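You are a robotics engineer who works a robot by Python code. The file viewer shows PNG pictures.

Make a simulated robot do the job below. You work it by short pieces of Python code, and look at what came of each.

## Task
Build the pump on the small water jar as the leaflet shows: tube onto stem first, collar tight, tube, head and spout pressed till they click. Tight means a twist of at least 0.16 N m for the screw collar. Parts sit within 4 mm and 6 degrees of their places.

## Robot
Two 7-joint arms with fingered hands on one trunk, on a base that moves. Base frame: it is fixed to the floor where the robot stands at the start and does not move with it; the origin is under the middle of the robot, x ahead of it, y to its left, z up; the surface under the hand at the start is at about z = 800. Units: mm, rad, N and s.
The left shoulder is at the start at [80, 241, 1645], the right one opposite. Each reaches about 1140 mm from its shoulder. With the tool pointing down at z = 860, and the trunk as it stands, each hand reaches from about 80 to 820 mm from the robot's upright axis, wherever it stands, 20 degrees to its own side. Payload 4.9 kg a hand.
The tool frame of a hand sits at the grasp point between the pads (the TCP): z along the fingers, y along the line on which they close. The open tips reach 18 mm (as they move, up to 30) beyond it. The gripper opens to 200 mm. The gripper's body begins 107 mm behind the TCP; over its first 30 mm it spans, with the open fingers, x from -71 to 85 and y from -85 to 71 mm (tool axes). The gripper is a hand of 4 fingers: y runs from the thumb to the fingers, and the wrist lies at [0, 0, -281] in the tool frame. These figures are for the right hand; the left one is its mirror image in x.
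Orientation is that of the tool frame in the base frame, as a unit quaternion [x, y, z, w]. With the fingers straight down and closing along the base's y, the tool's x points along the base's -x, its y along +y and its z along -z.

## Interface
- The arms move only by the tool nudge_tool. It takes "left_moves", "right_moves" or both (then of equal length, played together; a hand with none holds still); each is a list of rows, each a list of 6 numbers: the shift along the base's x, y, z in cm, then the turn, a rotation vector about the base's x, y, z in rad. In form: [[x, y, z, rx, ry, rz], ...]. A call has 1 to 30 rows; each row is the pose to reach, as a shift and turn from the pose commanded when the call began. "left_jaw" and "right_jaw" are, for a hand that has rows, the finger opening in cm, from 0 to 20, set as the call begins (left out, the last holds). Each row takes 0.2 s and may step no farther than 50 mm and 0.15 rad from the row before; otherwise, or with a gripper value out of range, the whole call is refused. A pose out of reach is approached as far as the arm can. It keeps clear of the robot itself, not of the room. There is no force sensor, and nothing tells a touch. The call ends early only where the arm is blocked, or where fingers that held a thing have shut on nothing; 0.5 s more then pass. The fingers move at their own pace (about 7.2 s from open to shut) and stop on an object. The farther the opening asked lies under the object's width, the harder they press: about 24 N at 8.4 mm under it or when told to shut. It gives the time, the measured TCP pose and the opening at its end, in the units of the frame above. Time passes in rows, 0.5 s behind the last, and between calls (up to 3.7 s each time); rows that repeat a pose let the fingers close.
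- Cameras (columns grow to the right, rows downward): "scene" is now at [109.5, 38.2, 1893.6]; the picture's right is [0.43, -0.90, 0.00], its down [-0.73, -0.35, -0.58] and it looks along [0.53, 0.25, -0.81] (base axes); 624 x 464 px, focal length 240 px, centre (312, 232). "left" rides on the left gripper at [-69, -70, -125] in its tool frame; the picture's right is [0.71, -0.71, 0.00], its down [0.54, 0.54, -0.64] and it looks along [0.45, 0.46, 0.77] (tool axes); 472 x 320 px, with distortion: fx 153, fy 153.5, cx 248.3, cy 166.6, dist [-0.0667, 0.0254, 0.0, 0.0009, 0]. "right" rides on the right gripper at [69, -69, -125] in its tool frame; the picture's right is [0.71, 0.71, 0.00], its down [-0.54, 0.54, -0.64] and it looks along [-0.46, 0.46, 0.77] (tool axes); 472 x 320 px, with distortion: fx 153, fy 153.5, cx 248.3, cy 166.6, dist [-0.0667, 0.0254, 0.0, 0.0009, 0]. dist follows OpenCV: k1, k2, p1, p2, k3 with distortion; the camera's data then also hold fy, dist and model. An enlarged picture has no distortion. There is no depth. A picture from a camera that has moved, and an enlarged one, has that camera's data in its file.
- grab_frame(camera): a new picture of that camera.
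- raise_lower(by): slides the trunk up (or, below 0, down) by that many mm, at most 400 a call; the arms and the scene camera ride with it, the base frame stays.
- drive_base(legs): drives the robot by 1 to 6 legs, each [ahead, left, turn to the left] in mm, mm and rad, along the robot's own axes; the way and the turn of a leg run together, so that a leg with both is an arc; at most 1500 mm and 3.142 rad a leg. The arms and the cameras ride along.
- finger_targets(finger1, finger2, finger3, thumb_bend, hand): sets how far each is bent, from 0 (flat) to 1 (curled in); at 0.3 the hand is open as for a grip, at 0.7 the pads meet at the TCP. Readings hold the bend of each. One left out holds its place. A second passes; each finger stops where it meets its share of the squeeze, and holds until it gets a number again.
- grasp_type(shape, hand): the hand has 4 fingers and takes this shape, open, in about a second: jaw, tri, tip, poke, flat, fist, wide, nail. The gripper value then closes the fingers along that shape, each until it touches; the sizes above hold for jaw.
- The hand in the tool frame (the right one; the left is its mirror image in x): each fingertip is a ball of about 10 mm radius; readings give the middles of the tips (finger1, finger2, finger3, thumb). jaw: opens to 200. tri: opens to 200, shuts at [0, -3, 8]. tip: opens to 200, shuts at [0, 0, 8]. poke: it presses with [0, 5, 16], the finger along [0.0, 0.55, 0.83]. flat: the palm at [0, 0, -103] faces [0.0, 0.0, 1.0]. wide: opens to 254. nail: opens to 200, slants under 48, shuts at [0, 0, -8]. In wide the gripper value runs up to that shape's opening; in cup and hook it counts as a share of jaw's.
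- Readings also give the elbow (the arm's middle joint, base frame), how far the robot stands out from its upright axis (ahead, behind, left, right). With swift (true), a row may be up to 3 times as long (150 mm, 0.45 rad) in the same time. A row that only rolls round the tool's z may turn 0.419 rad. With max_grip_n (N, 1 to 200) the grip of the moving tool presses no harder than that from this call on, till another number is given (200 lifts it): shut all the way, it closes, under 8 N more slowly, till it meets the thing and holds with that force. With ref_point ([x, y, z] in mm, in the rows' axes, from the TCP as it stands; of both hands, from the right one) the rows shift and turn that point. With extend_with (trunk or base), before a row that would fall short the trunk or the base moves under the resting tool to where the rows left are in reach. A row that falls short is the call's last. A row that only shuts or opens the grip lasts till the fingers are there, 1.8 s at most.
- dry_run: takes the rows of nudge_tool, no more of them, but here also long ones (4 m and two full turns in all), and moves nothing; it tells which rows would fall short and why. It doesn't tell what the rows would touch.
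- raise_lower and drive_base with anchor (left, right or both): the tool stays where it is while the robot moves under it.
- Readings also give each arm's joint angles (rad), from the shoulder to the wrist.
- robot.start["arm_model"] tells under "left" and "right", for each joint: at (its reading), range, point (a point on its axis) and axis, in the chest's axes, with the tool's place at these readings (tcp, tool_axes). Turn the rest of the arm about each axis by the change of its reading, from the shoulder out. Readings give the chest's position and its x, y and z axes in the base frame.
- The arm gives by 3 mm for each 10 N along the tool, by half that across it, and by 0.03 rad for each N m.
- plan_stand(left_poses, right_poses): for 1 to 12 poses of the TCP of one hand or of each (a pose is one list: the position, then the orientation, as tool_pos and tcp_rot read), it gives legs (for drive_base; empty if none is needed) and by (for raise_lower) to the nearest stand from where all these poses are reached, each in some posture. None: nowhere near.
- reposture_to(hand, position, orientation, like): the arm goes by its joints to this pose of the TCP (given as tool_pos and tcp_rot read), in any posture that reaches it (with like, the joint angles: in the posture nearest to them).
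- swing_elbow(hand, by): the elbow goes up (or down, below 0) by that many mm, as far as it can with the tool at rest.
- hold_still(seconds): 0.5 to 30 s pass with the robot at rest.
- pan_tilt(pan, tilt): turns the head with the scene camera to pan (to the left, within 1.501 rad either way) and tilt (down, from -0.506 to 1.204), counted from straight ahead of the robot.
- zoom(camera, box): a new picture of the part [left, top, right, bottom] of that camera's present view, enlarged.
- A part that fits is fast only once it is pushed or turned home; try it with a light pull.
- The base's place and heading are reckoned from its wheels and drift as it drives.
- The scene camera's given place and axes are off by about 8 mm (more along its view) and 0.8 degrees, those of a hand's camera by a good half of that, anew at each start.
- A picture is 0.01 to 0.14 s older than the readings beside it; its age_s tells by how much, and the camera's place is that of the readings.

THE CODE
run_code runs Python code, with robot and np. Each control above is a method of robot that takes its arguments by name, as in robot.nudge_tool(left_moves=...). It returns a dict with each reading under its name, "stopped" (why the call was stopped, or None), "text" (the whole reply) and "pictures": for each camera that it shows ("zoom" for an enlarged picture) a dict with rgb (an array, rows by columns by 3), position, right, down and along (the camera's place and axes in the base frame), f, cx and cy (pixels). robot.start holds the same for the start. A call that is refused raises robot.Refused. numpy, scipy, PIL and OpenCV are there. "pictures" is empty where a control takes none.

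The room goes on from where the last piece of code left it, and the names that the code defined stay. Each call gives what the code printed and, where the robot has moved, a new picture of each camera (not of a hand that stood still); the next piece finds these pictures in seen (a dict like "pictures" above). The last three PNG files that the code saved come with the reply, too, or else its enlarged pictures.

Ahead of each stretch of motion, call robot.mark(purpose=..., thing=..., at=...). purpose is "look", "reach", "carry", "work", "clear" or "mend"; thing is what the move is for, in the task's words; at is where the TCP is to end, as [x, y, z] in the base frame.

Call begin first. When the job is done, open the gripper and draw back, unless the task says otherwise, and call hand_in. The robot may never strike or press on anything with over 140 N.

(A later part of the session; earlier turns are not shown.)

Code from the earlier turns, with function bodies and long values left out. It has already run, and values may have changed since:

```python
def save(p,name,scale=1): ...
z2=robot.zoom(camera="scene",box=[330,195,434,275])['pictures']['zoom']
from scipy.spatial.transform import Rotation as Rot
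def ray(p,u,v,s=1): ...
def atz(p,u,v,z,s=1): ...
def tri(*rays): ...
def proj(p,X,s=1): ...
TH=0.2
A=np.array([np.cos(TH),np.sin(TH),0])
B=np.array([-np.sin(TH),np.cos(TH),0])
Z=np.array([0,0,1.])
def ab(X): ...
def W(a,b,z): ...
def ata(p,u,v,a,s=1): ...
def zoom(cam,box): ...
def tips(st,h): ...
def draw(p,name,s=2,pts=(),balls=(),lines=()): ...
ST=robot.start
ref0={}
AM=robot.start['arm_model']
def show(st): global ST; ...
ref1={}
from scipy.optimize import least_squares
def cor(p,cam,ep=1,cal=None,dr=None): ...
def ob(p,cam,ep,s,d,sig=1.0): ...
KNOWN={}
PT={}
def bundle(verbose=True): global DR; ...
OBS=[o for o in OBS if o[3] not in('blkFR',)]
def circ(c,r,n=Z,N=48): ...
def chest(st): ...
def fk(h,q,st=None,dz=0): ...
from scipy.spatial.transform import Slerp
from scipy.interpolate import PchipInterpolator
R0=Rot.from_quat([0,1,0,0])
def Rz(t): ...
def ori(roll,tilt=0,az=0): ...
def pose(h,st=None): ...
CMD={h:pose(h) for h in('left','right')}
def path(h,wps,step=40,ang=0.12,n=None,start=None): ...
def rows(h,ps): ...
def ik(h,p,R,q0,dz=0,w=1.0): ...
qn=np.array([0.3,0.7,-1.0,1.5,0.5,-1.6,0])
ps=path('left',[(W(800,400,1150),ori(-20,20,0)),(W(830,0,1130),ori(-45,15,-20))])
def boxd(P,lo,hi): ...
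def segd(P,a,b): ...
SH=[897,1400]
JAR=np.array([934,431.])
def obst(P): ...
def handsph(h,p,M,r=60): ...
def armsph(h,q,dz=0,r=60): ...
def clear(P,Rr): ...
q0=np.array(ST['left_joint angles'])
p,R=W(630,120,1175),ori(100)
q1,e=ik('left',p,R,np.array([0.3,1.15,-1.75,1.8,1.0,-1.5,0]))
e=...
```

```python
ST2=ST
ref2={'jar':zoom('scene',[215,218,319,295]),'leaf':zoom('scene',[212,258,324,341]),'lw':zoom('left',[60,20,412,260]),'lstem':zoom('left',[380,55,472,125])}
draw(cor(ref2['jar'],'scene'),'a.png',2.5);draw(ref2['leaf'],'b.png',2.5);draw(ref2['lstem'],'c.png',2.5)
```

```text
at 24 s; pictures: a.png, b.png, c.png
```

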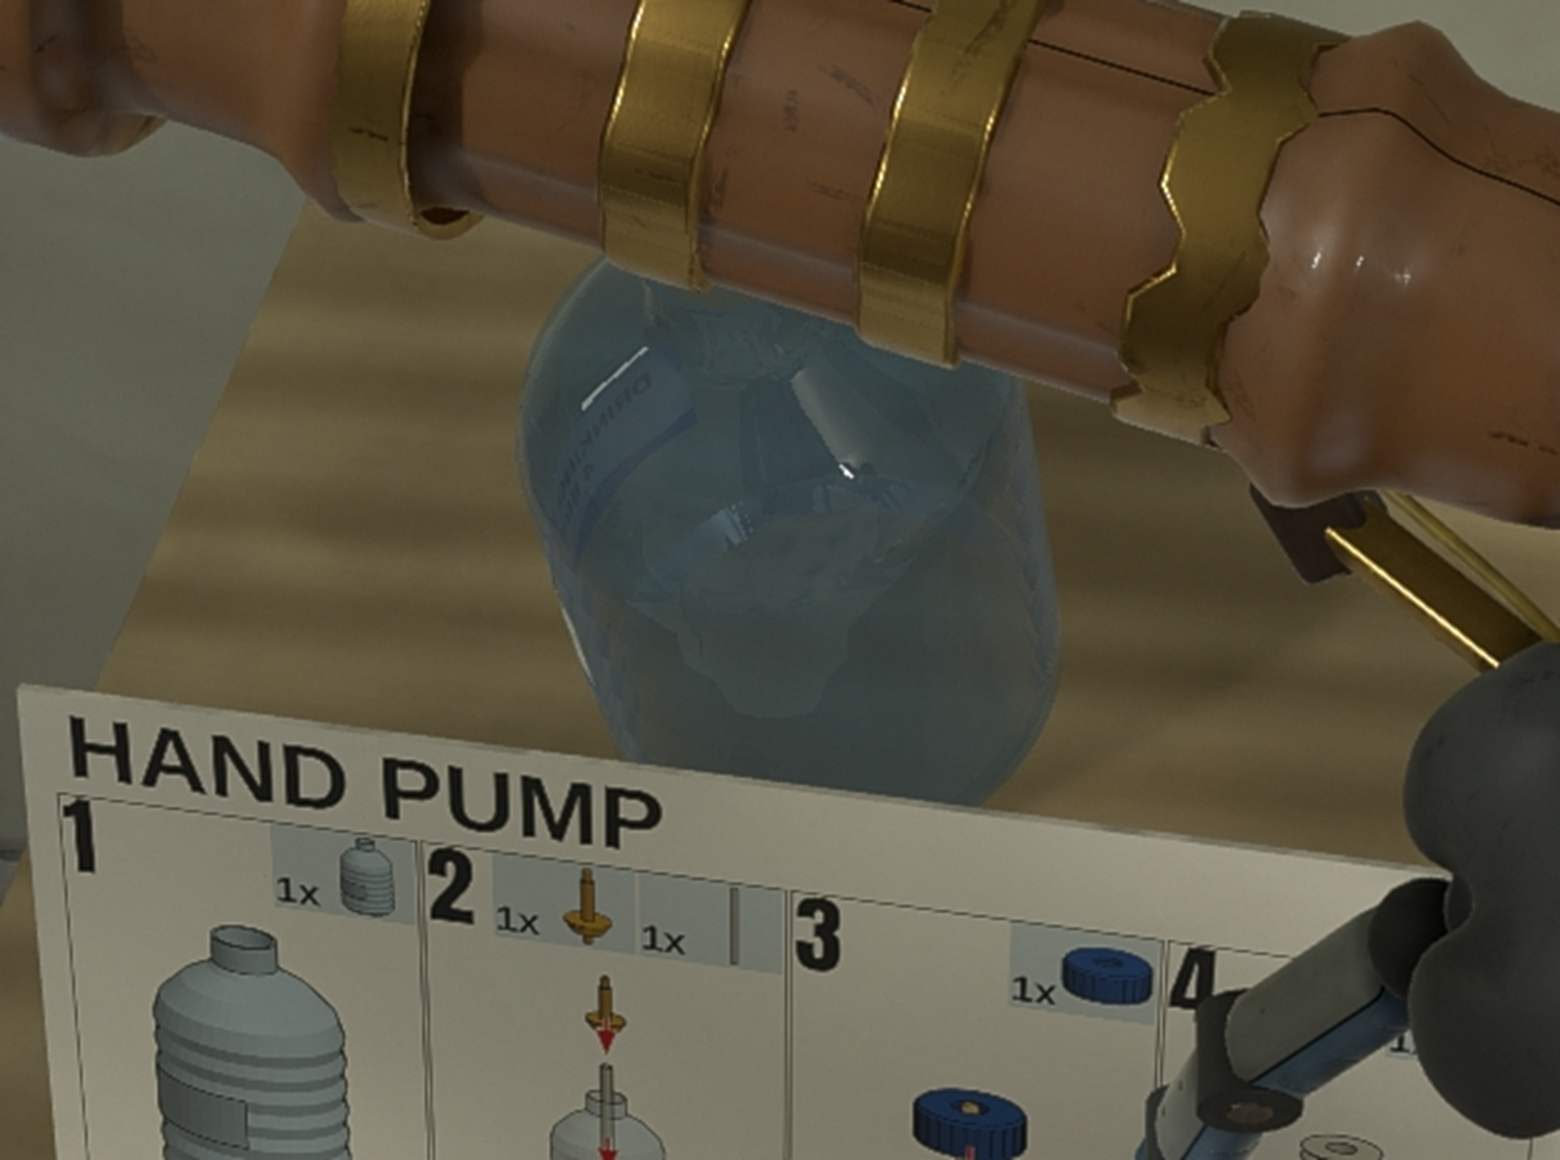

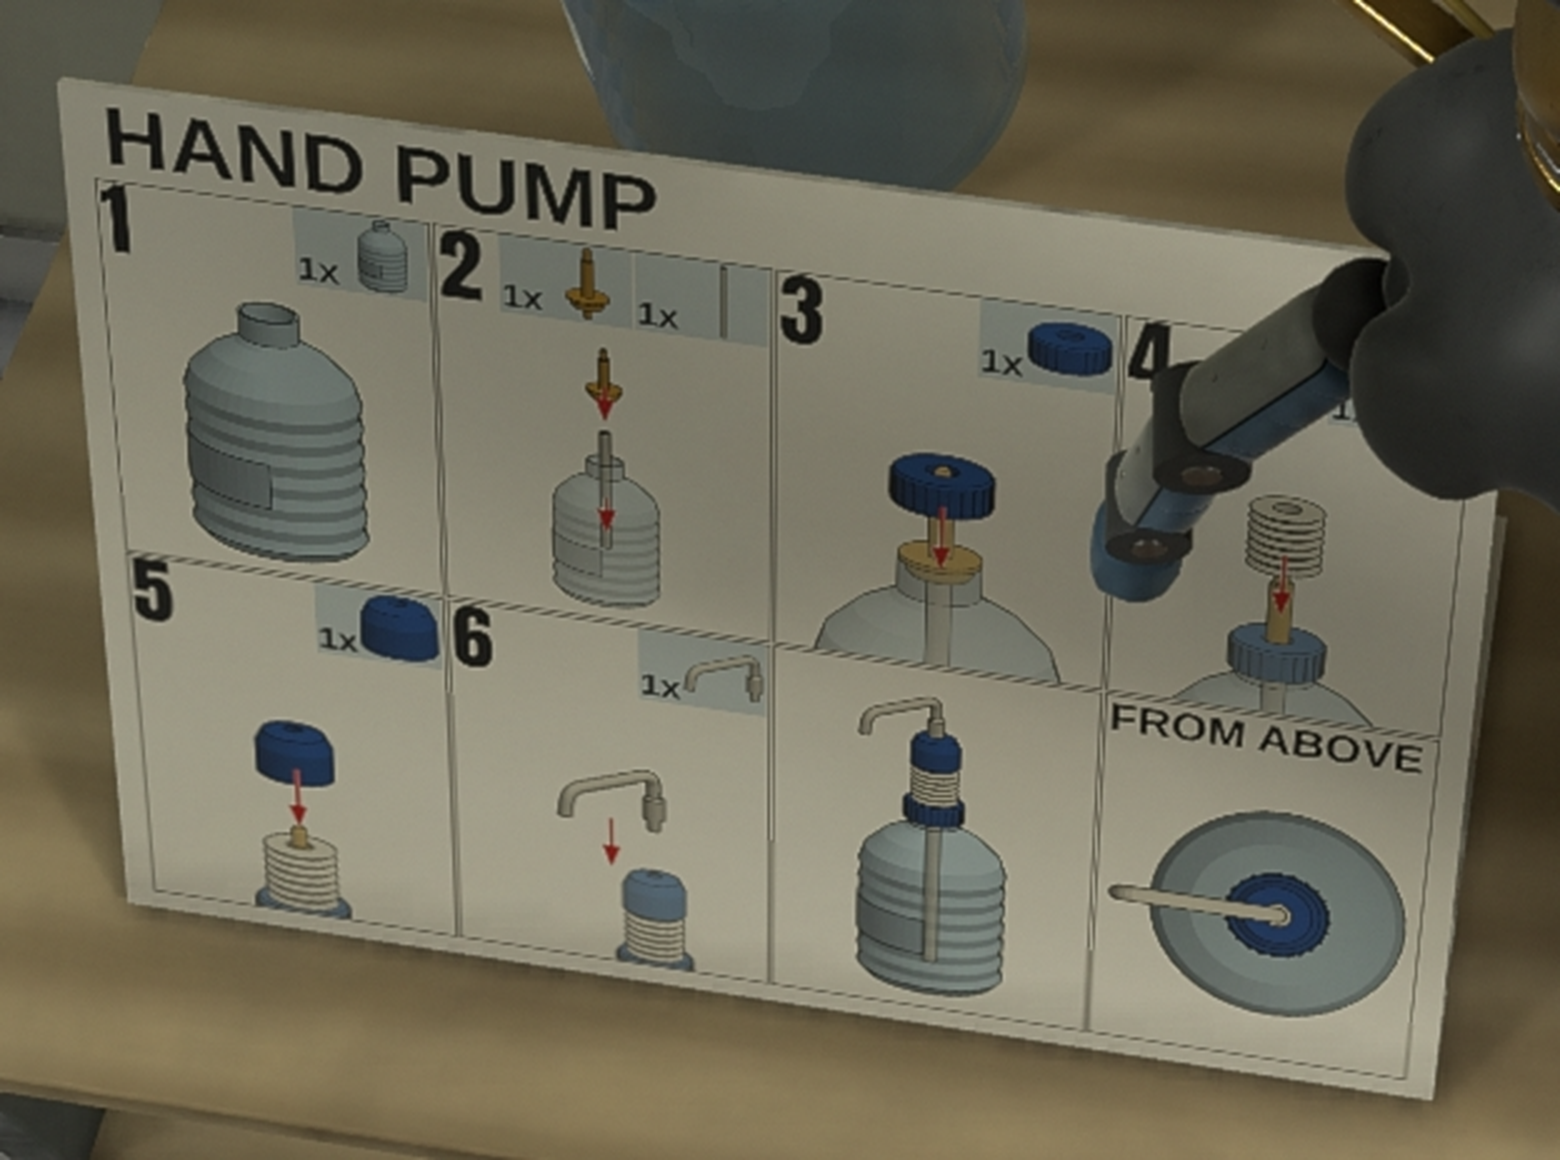

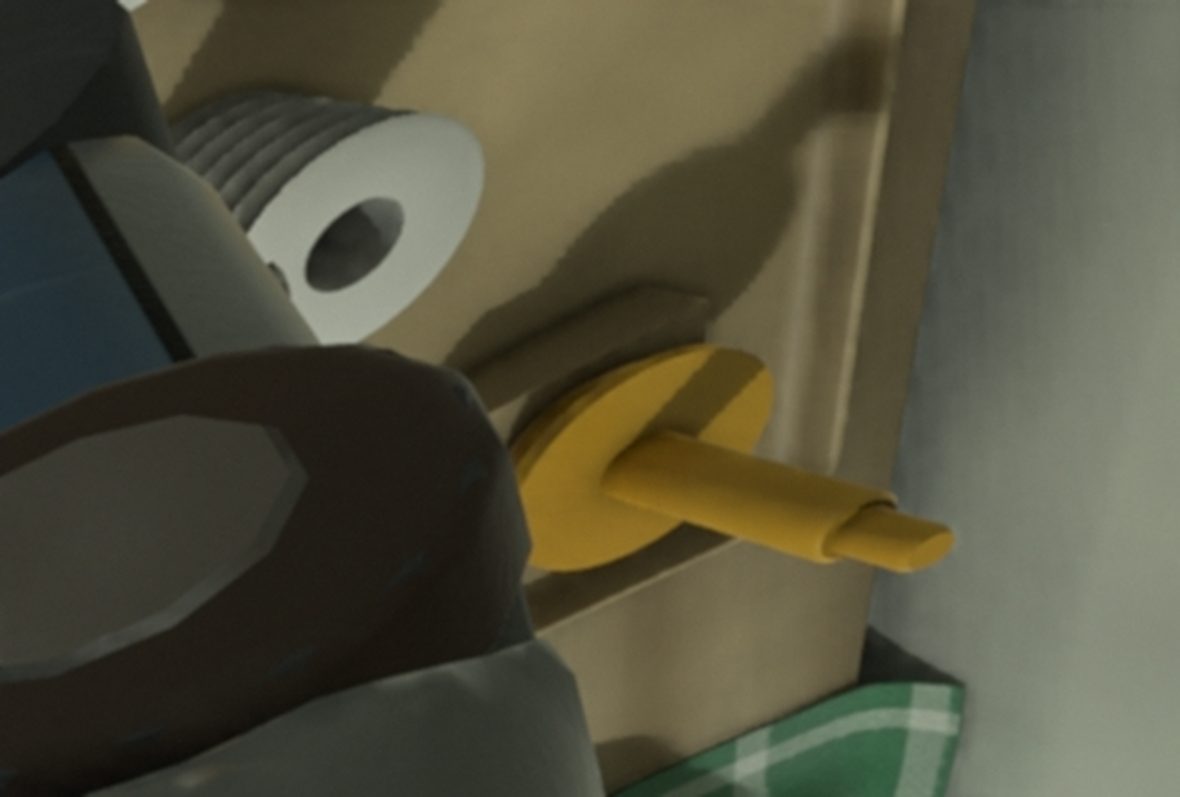

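```python
ref2['lleaf']=zoom('left',[190,0,350,108])
def go(L=None,Rr=None,lj=None,rj=None,hold=0,**kw):
    n=max(len(L or []),len(Rr or []))+hold; args=dict(kw)
    for h,ps,j in(('left',L,lj),('right',Rr,rj)):
        if ps:
            ps=list(ps)+[ps[-1]]*(n-len(ps)); args[h+'_moves']=rows(h,ps)
            if j is not None: args[h+'_jaw']=j/10
    st=robot.nudge_tool(**args)
    for h,ps in(('left',L),('right',Rr)):
        if ps: CMD[h]=ps[-1] if st['stopped'] is None else pose(h,st)
    show(st)
    for h,ps in(('left',L),('right',Rr)):
        if ps: print(h,'err',ab(pose(h)[0]-ps[-1][0]),ab((pose(h)[1]*ps[-1][1].inv()).as_rotvec())*1e3,'tips',st[h+'_fingertips'])
    if st['stopped']: print(st['text'][:400])
    return st
def mark(purpose,thing,p): robot.mark(purpose=purpose,thing=thing,at=[round(float(x),1) for x in p])
mark('reach','tube and stem',W(918,-18,837))
L=path('left',[(W(790,-18,1170),ori(135))],n=10);Rr=path('right',[(W(830,-340,1220),ori(0,22,45))],n=10)
st=go(L,Rr,lj=50,rj=45)
st=robot.raise_lower(by=-230);show(st)
for h in CMD: CMD[h]=(CMD[h][0]-230*Z,CMD[h][1]); print(h,ab(pose(h)[0]-CMD[h][0]),clear(*armsph(h,ST[h+'_joint angles'])))
```

```text
t 26.7 stopped None base [171.5, 155.3, 0.402] chest z 1644.1
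left abz [ 790.2  -18.  1170.6] zax [0.002, -0.001, -1.0] yax [-0.709, -0.705, -0.001] open 48.6 q [-0.09, 1.28, -1.66, 1.45, 1.29, -1.45, -0.99] elb [ 660.5  378.1 1515.3]
right abz [ 829.6 -341.6 1219.6] zax [0.265, 0.261, -0.928] yax [-0.034, 0.965, 0.262] open 44.0 q [1.74, 1.53, -1.91, 1.97, 1.54, -0.91, -1.18] elb [ 376.6 -546.9 1612.8]
left err [ 0.2 -0.   0.6] [-0.9 -1.8 -3.1] tips [[-34.0, 0.2, 7.9], [-0.5, 32.5, 8.6], [33.5, -0.6, 7.9], [-0.3, -35.0, 7.9]]
right err [-0.4 -1.6 -0.4] [-3.2  0.2 -2.5] tips [[29.3, 0.1, 7.3], [0.2, 29.5, 7.2], [-28.9, -0.4, 7.2], [-0.4, -31.0, 7.8]]
t 30.0 stopped None base [171.5, 155.3, 0.402] chest z 1417.4
left abz [789.8 -18.6 941.7] zax [0.002, -0.001, -1.0] yax [-0.709, -0.705, -0.001] open 49.7 q [-0.09, 1.28, -1.66, 1.44, 1.29, -1.45, -0.99] elb [ 663.1  376.5 1285.4]
right abz [ 828.8 -340.1  989.5] zax [0.263, 0.266, -0.927] yax [-0.036, 0.963, 0.266] open 44.5 q [1.74, 1.53, -1.92, 1.96, 1.55, -0.9, -1.18] elb [ 380.5 -545.9 1384.8]
left [-0.2 -0.6  1.7] {'shelf': 161, 'wall': 284, 'table': 138, 'leaf': 57, 'jar': 289}
right [-1.2 -0.1 -0.5] {'shelf': 162, 'wall': 235, 'table': 166, 'leaf': 421, 'jar': 626}
at 30 s; pictures: scene, right, left, 035_zoom.png
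```

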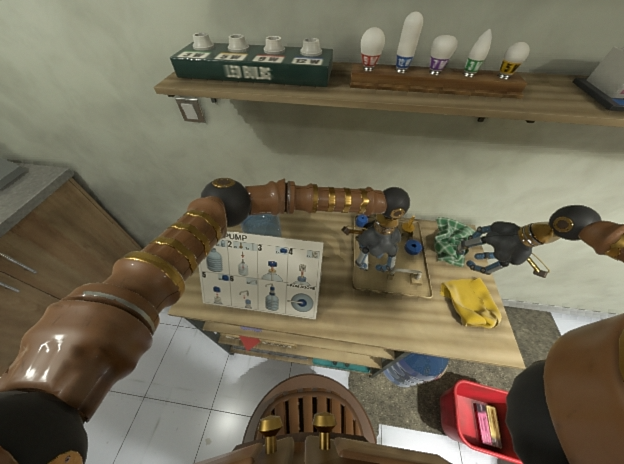

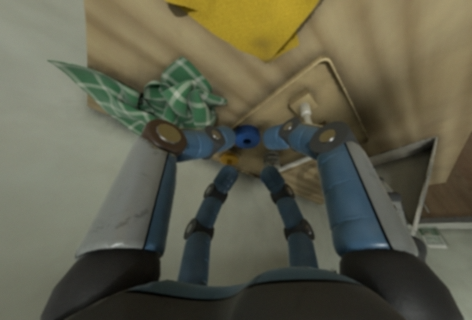

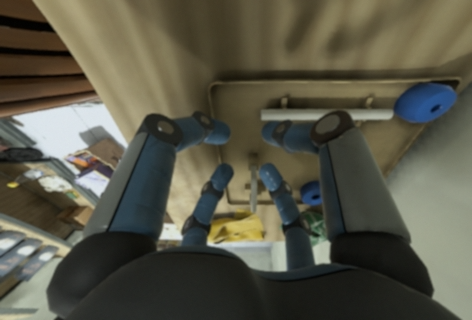

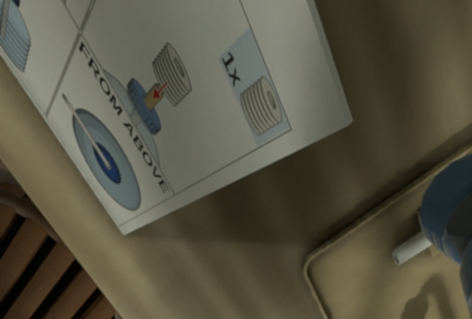

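```python
ST3=ST
ref3={'l':zoom('left',[180,85,330,215]),'l2':zoom('left',[330,60,472,156]),'r':zoom('right',[185,85,345,195]),'shelf':zoom('scene',[145,10,365,173]),'hands':zoom('scene',[330,195,530,343]),'rleaf':zoom('right',[350,120,472,215])}
draw(cor(ref3['l'],'left'),'a.png',3,balls=[(t,10) for t in tips(ST,'left')],pts=[PT[k] for k in('tubeN','postNL')]);draw(cor(ref3['l2'],'left'),'b.png',3,pts=[PT['head']]);draw(cor(ref3['r'],'right'),'c.png',3,balls=[(t,10) for t in tips(ST,'right')],pts=[PT[k] for k in('collar','blkNR','blkNL')])
```

```text
at 30 s; pictures: a.png, b.png, c.png
```

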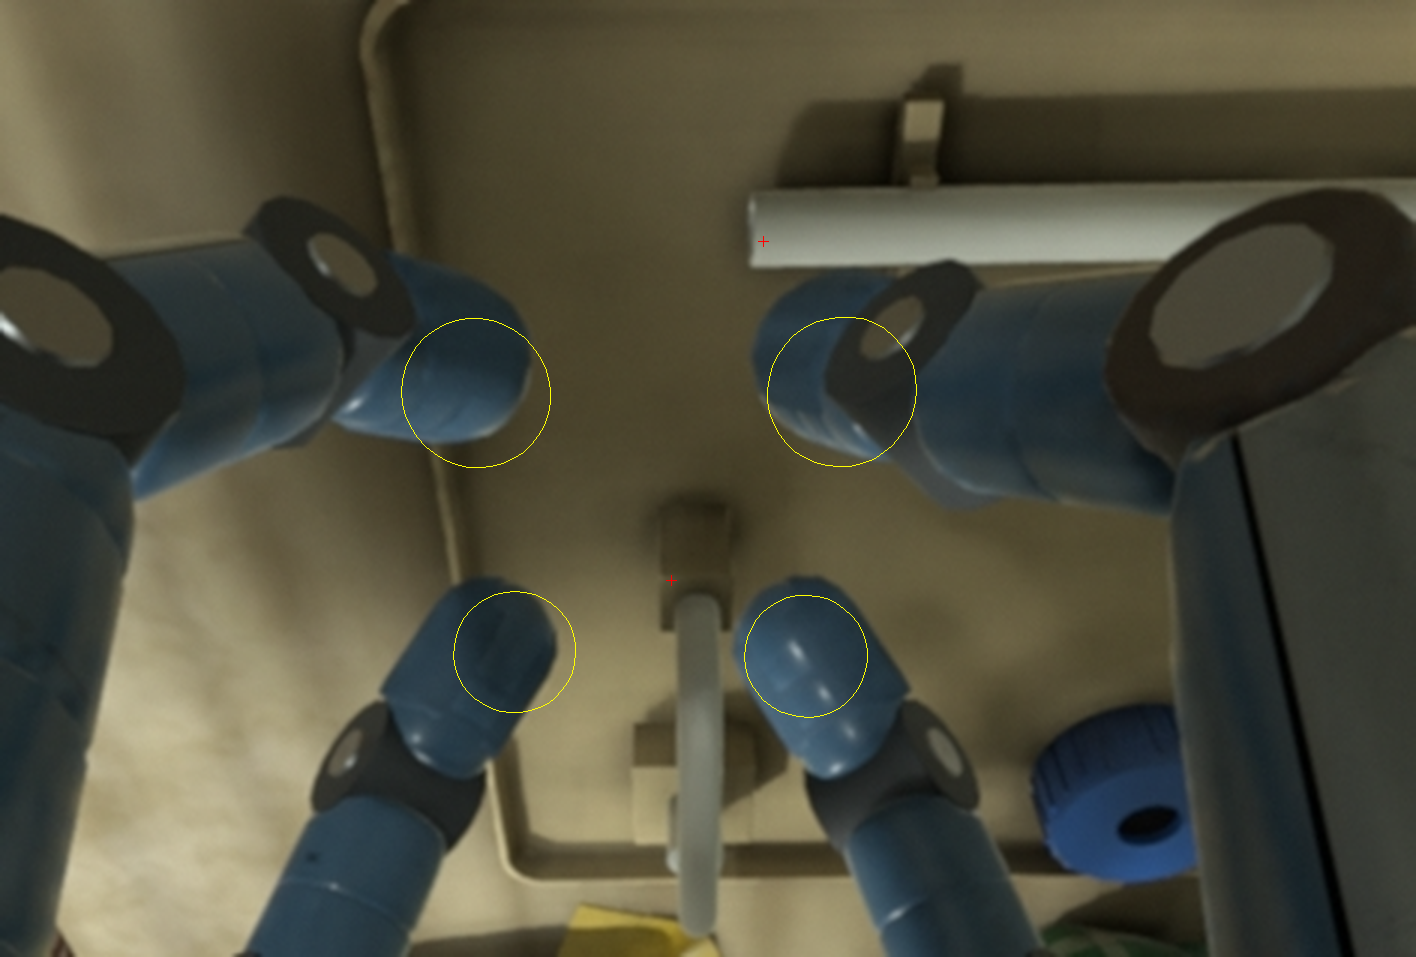

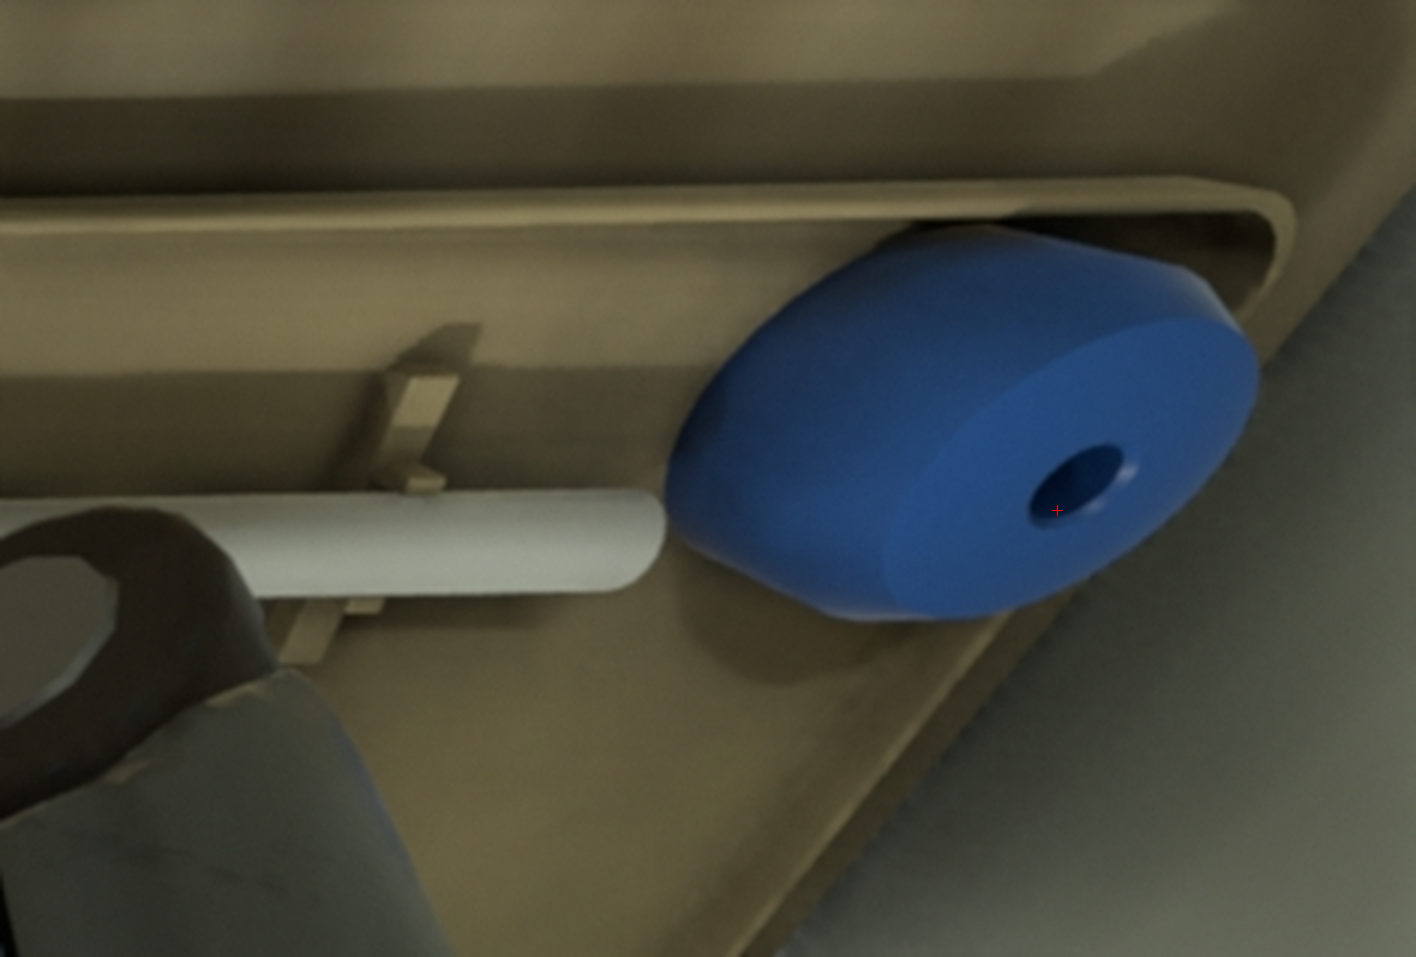

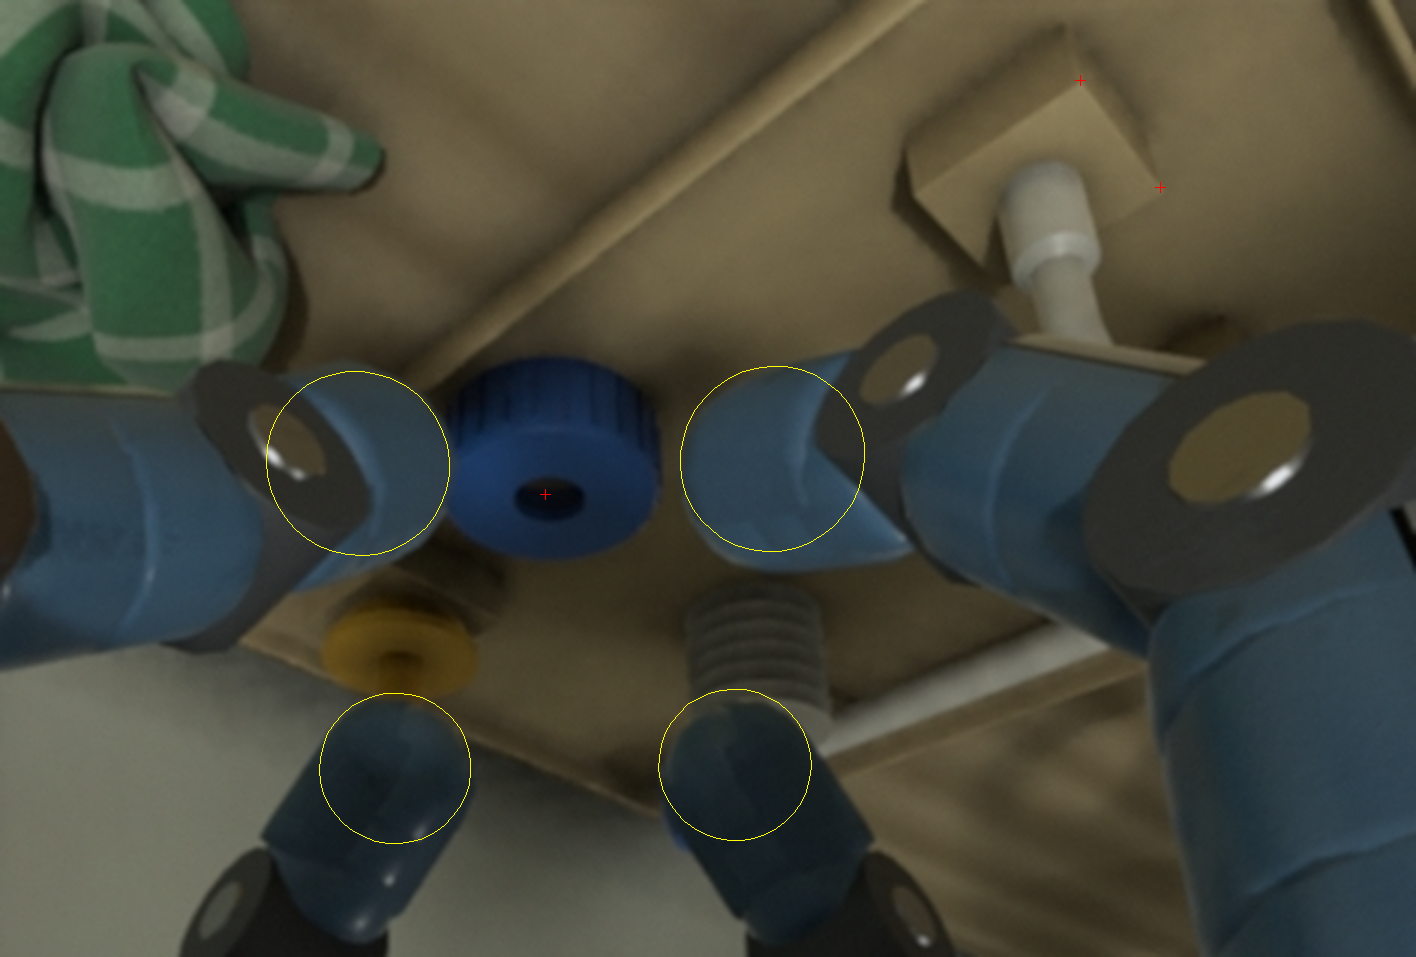

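```python
draw(cor(ref3['shelf'],'scene'),'a.png',2,pts=[PT[k] for k in('shT','shB','boxL','boxR','wood','boxTR')]);draw(cor(ref3['hands'],'scene'),'b.png',2.5,balls=[(t,10) for t in np.r_[tips(ST,'right'),tips(ST,'left')]],pts=[PT[k] for k in('collar','blkNR','blkNL')]);draw(cor(ref2['lleaf'],'left'),'c.png',2.5,pts=[PT[k] for k in('leafBR','leafTR','tubeN')])
```

```text
at 30 s; pictures: a.png, b.png, c.png
```

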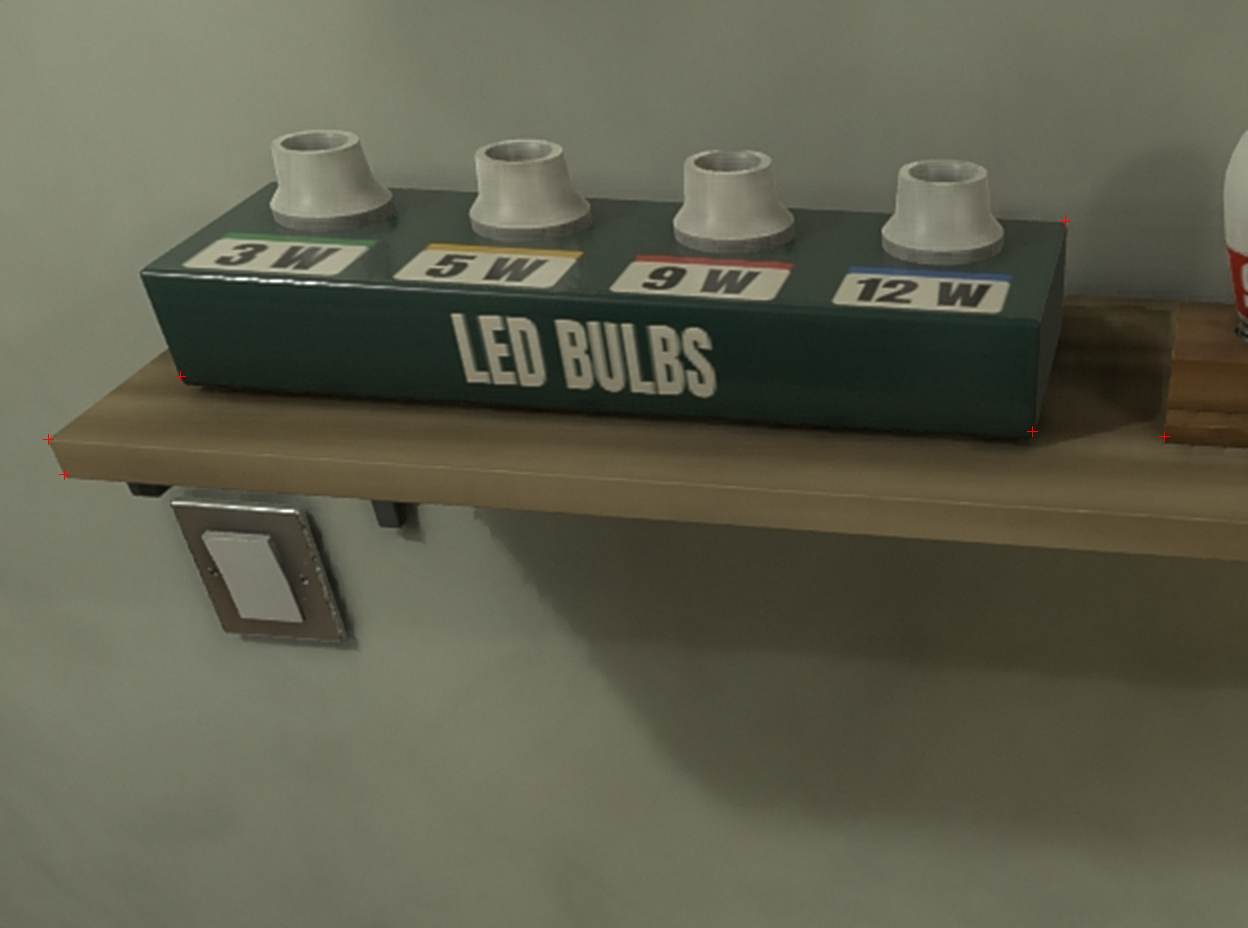

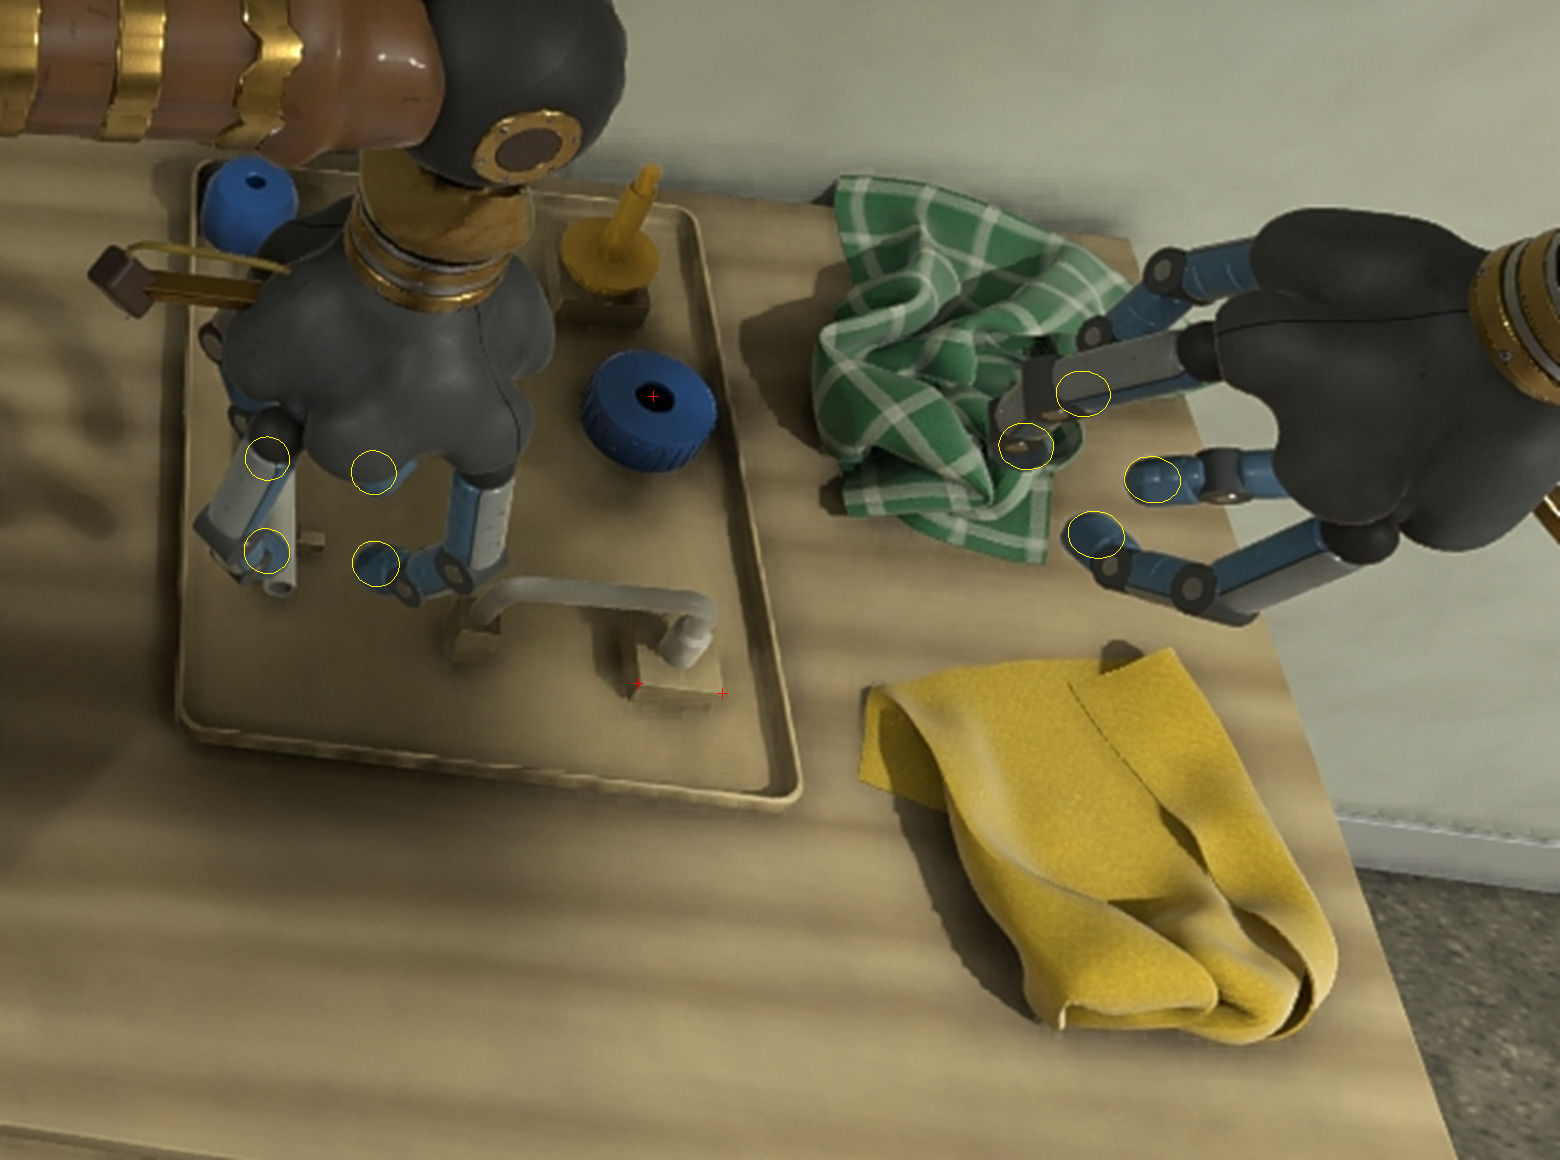

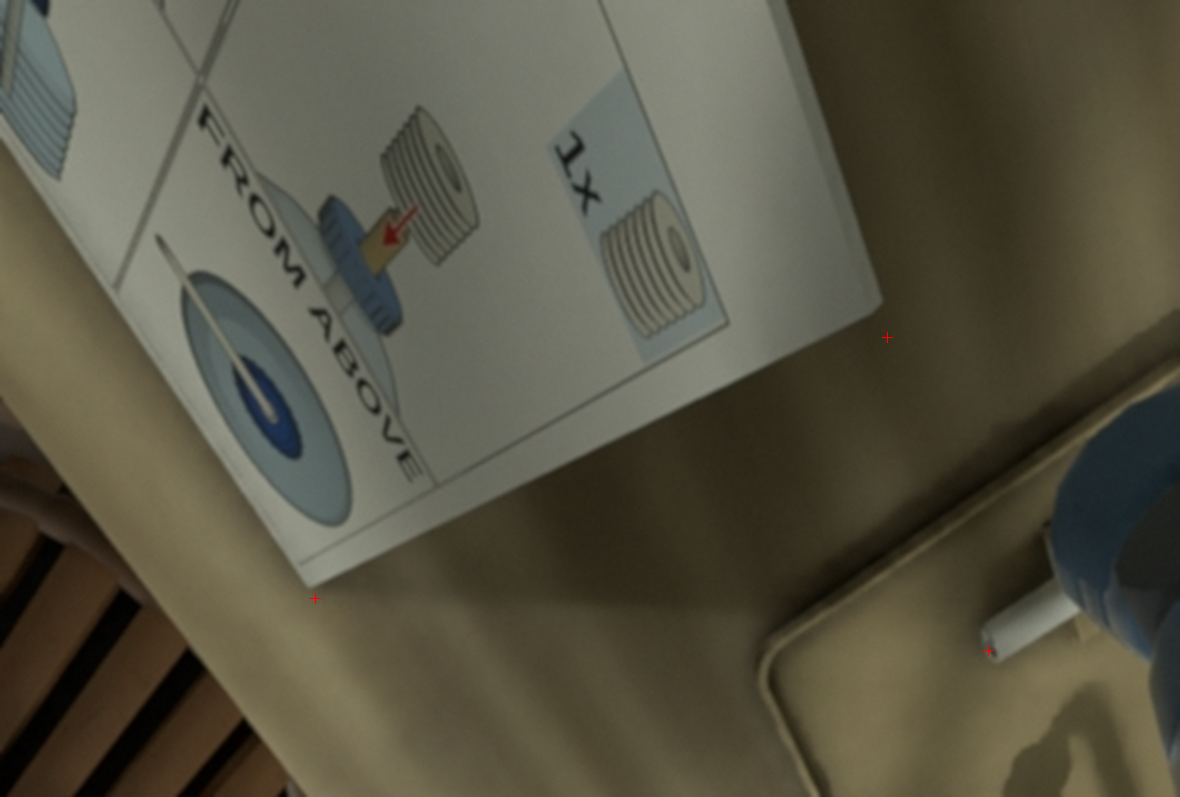

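```python
ob(ref3['shelf'],'scene',1,2,{'shT':(48,442),'shB':(63,476),'boxL':(182,383),'boxR':(1031,438),'wood':(1165,441),'boxTR':(1066,222)})
ob(ref3['hands'],'scene',1,2.5,{'collar':(654,397),'blkNR':(722,692),'blkNL':(639,684),'head':(256,182),'stem':(652,172),'tubeN':(279,589)})
ob(ref3['r'],'right',1,3,{'collar':(549,498),'blkNR':(1081,84),'blkNL':(1161,188),'blkFR':(917,193)})
ob(ref0['r2'],'right',0,2.5,{'blkFR':(106,228)}); PT.pop('blkFR',None)
ob(ref3['l'],'left',1,3,{'tubeN':(753,231),'collar':(1148,825),'blkNR':(635,843),'blkNL':(632,765),'postNR':(661,631),'blkFR':(752,842)})
ob(ref3['l2'],'left',1,3,{'head':(1083,486)})
ob(ref2['lleaf'],'left',1,2.5,{'tubeN':(990,645),'leafBR':(310,587)})
ob(ref2['lleaf'],'left',1,2.5,{'leafTR':(880,304)},2)
ob(ref2['lstem'],'left',1,2.5,{'bell':(354,245),'stem':(930,548)})
for h in('left','right'):
    for i,t in enumerate(tips(ST3,h)): KNOWN['t3%s%d'%(h[0],i)]=(t,1); print(h,i,proj(cor(ref3[h[0]],h),t,3))
ob(ref3['l'],'left',1,3,{'t3l0':(833,349),'t3l3':(450,357)},3)
ob(ref3['l'],'left',1,3,{'t3l1':(796,638),'t3l2':(493,638)},1.5)
ob(ref3['r'],'right',1,3,{'t3r0':(779,464),'t3r3':(355,461)},3)
ob(ref3['r'],'right',1,3,{'t3r1':(741,777),'t3r2':(396,778)},1.5)
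ob(ref3['hands'],'scene',1,2.5,{'t3r0':(1092,535),'t3r3':(1153,480)},1)
# put the left tips' names right by nearest projection
for j,o in enumerate(OBS):
    if o[3].startswith('t3l'):
        i=np.argmin([np.linalg.norm(proj(o[0],t)-o[4]) for t in tips(ST3,'left')]); OBS[j]=o[:3]+('t3l%d'%i,)+o[4:]
bundle()
def atb(p,u,v,b,s=1):
    o,d=ray(p,u,v,s); return o+d*(b-o@B)/(d@B)
c=lambda p,cam,ep=1: cor(p,cam,ep)
X,e=tri(ray(c(ref3['l2'],'left'),622,540,3),ray(c(ref1['tray'],'scene'),371.5,202,2),ray(c(z2,'scene',0),306,246,2));print('tube far',ab(X),e);PT['tubeF']=X
X,e=tri(ray(c(ref2['lstem'],'left'),648,458,2.5),ray(c(ref1['tray'],'scene'),789,192,2),ray(c(z2,'scene',0),696,262,2),ray(c(ref3['r'],'right'),401,657,3));print('flange',ab(X),e);PT['flange']=X
ps=c(ref3['shelf'],'scene');X=ata(ps,392,527,1135,2);print('bracket',ab(X),ab(atb(ps,148,495,ab(X)[1],2)),'switch',ab(ata(ps,255,575,1135,2)))
pt=c(ref1['tray'],'scene');d=PT['tubeF']-PT['tubeN']
S=PT['stem'];F=PT['flange']
Ls=[circ(PT['tubeN'],8,d),circ(PT['tubeF'],8,d),circ(S,5),circ(S-15*Z,8),circ(F,8),circ(F,27),circ(PT['collar'],10),circ(PT['collar'],32),circ(PT['collar']-25*Z,33),circ(PT['bell'],9),circ(PT['bell'],24),circ(PT['bell']-49*Z,24),circ(PT['head'],5.5),circ(PT['head'],20),circ(PT['head']-39*Z,26)]
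draw(pt,'a.png',2.5,lines=Ls);draw(c(ref2['lstem'],'left'),'b.png',2.5,lines=Ls);draw(c(ref3['l2'],'left'),'c.png',2.5,lines=Ls)
```

```text
left 0 [476.9 394. ]
left 1 [515.2 652. ]
left 2 [805.6 656.1]
left 3 [841.2 392.7]
right 0 [771.4 460. ]
right 1 [734.3 764.6]
right 2 [395.8 768.1]
right 3 [358.9 464.8]
scene [ 4.3  1.   3.2 -7.1  6.6 -1.8] +- [1.6 1.6 1.4 1.4 1.5 1.6]
right [-0.2 -1.8  9.   1.2 -0.6 -2.2] +- [0.6 0.6 0.8 2.1 2.  2.5]
left [ 2.9  3.5  6.1  4.8 -2.  -1.5] +- [0.6 0.7 1.1 2.3 2.  1.9]
drift [0.7 0.7 2.1]
bell [978.  -90.8 853. ] +- [1.2 0.8 1.5]
blkFR [ 823.4 -233.1  823.6] +- [0.7 0.7 0.9]
blkNL [ 783.6 -194.7  822.8] +- [0.6 0.6 0.9]
blkNR [ 784.  -233.9  824. ] +- [0.6 0.6 0.9]
boxL [ 957.8  570.7 1421.2] +- [3.7 3.6 2.6]
boxR [ 962.1  183.7 1419.3] +- [4.1 1.7 2.5]
boxTR [1082.6  183.1 1464.5] +- [4.4 1.7 2.2]
collar [ 956.  -219.   828.5] +- [0.8 0.7 1. ]
head [1068.2    0.4  842.2] +- [1.7 0.7 1.6]
leafBR [596.  152.4 807.8] +- [0.8 0.9 2.1]
leafBack [788.1 153.1 802.4] +- [2.  1.2 3.8]
leafTR [ 747.2  152.4 1065.4] +- [1.2 0.7 2.4]
postNL [ 792.8 -104.9  836.7] +- [1.1 0.8 1.7]
postNR [ 792.4 -124.   838.1] +- [0.7 0.6 1.1]
shB [ 899.6  605.  1403. ] +- [3.4 3.7 2.6]
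shT [ 901.7  606.3 1415.8] +- [3.3 3.6 2.5]
stem [1047.7 -201.1  909.1] +- [2.  0.9 2.1]
tubeN [812.9 -19.7 819.6] +- [0.6 0.6 1.1]
wood [ 974.1  126.7 1416.9] +- [4.1 1.4 2.5]
rms 0.44543990445659193 []
tube far [1028.7  -16.9  816.9] [0.3, 0.2, 0.5]
flange [1048.2 -201.1  838.1] [1.5, 0.6, 0.4, 1.3]
bracket [1135.   591.5 1279.3] [ 930.   591.5 1383.2] switch [1135.   696.4 1242.5]
at 30 s; pictures: a.png, b.png, c.png
```

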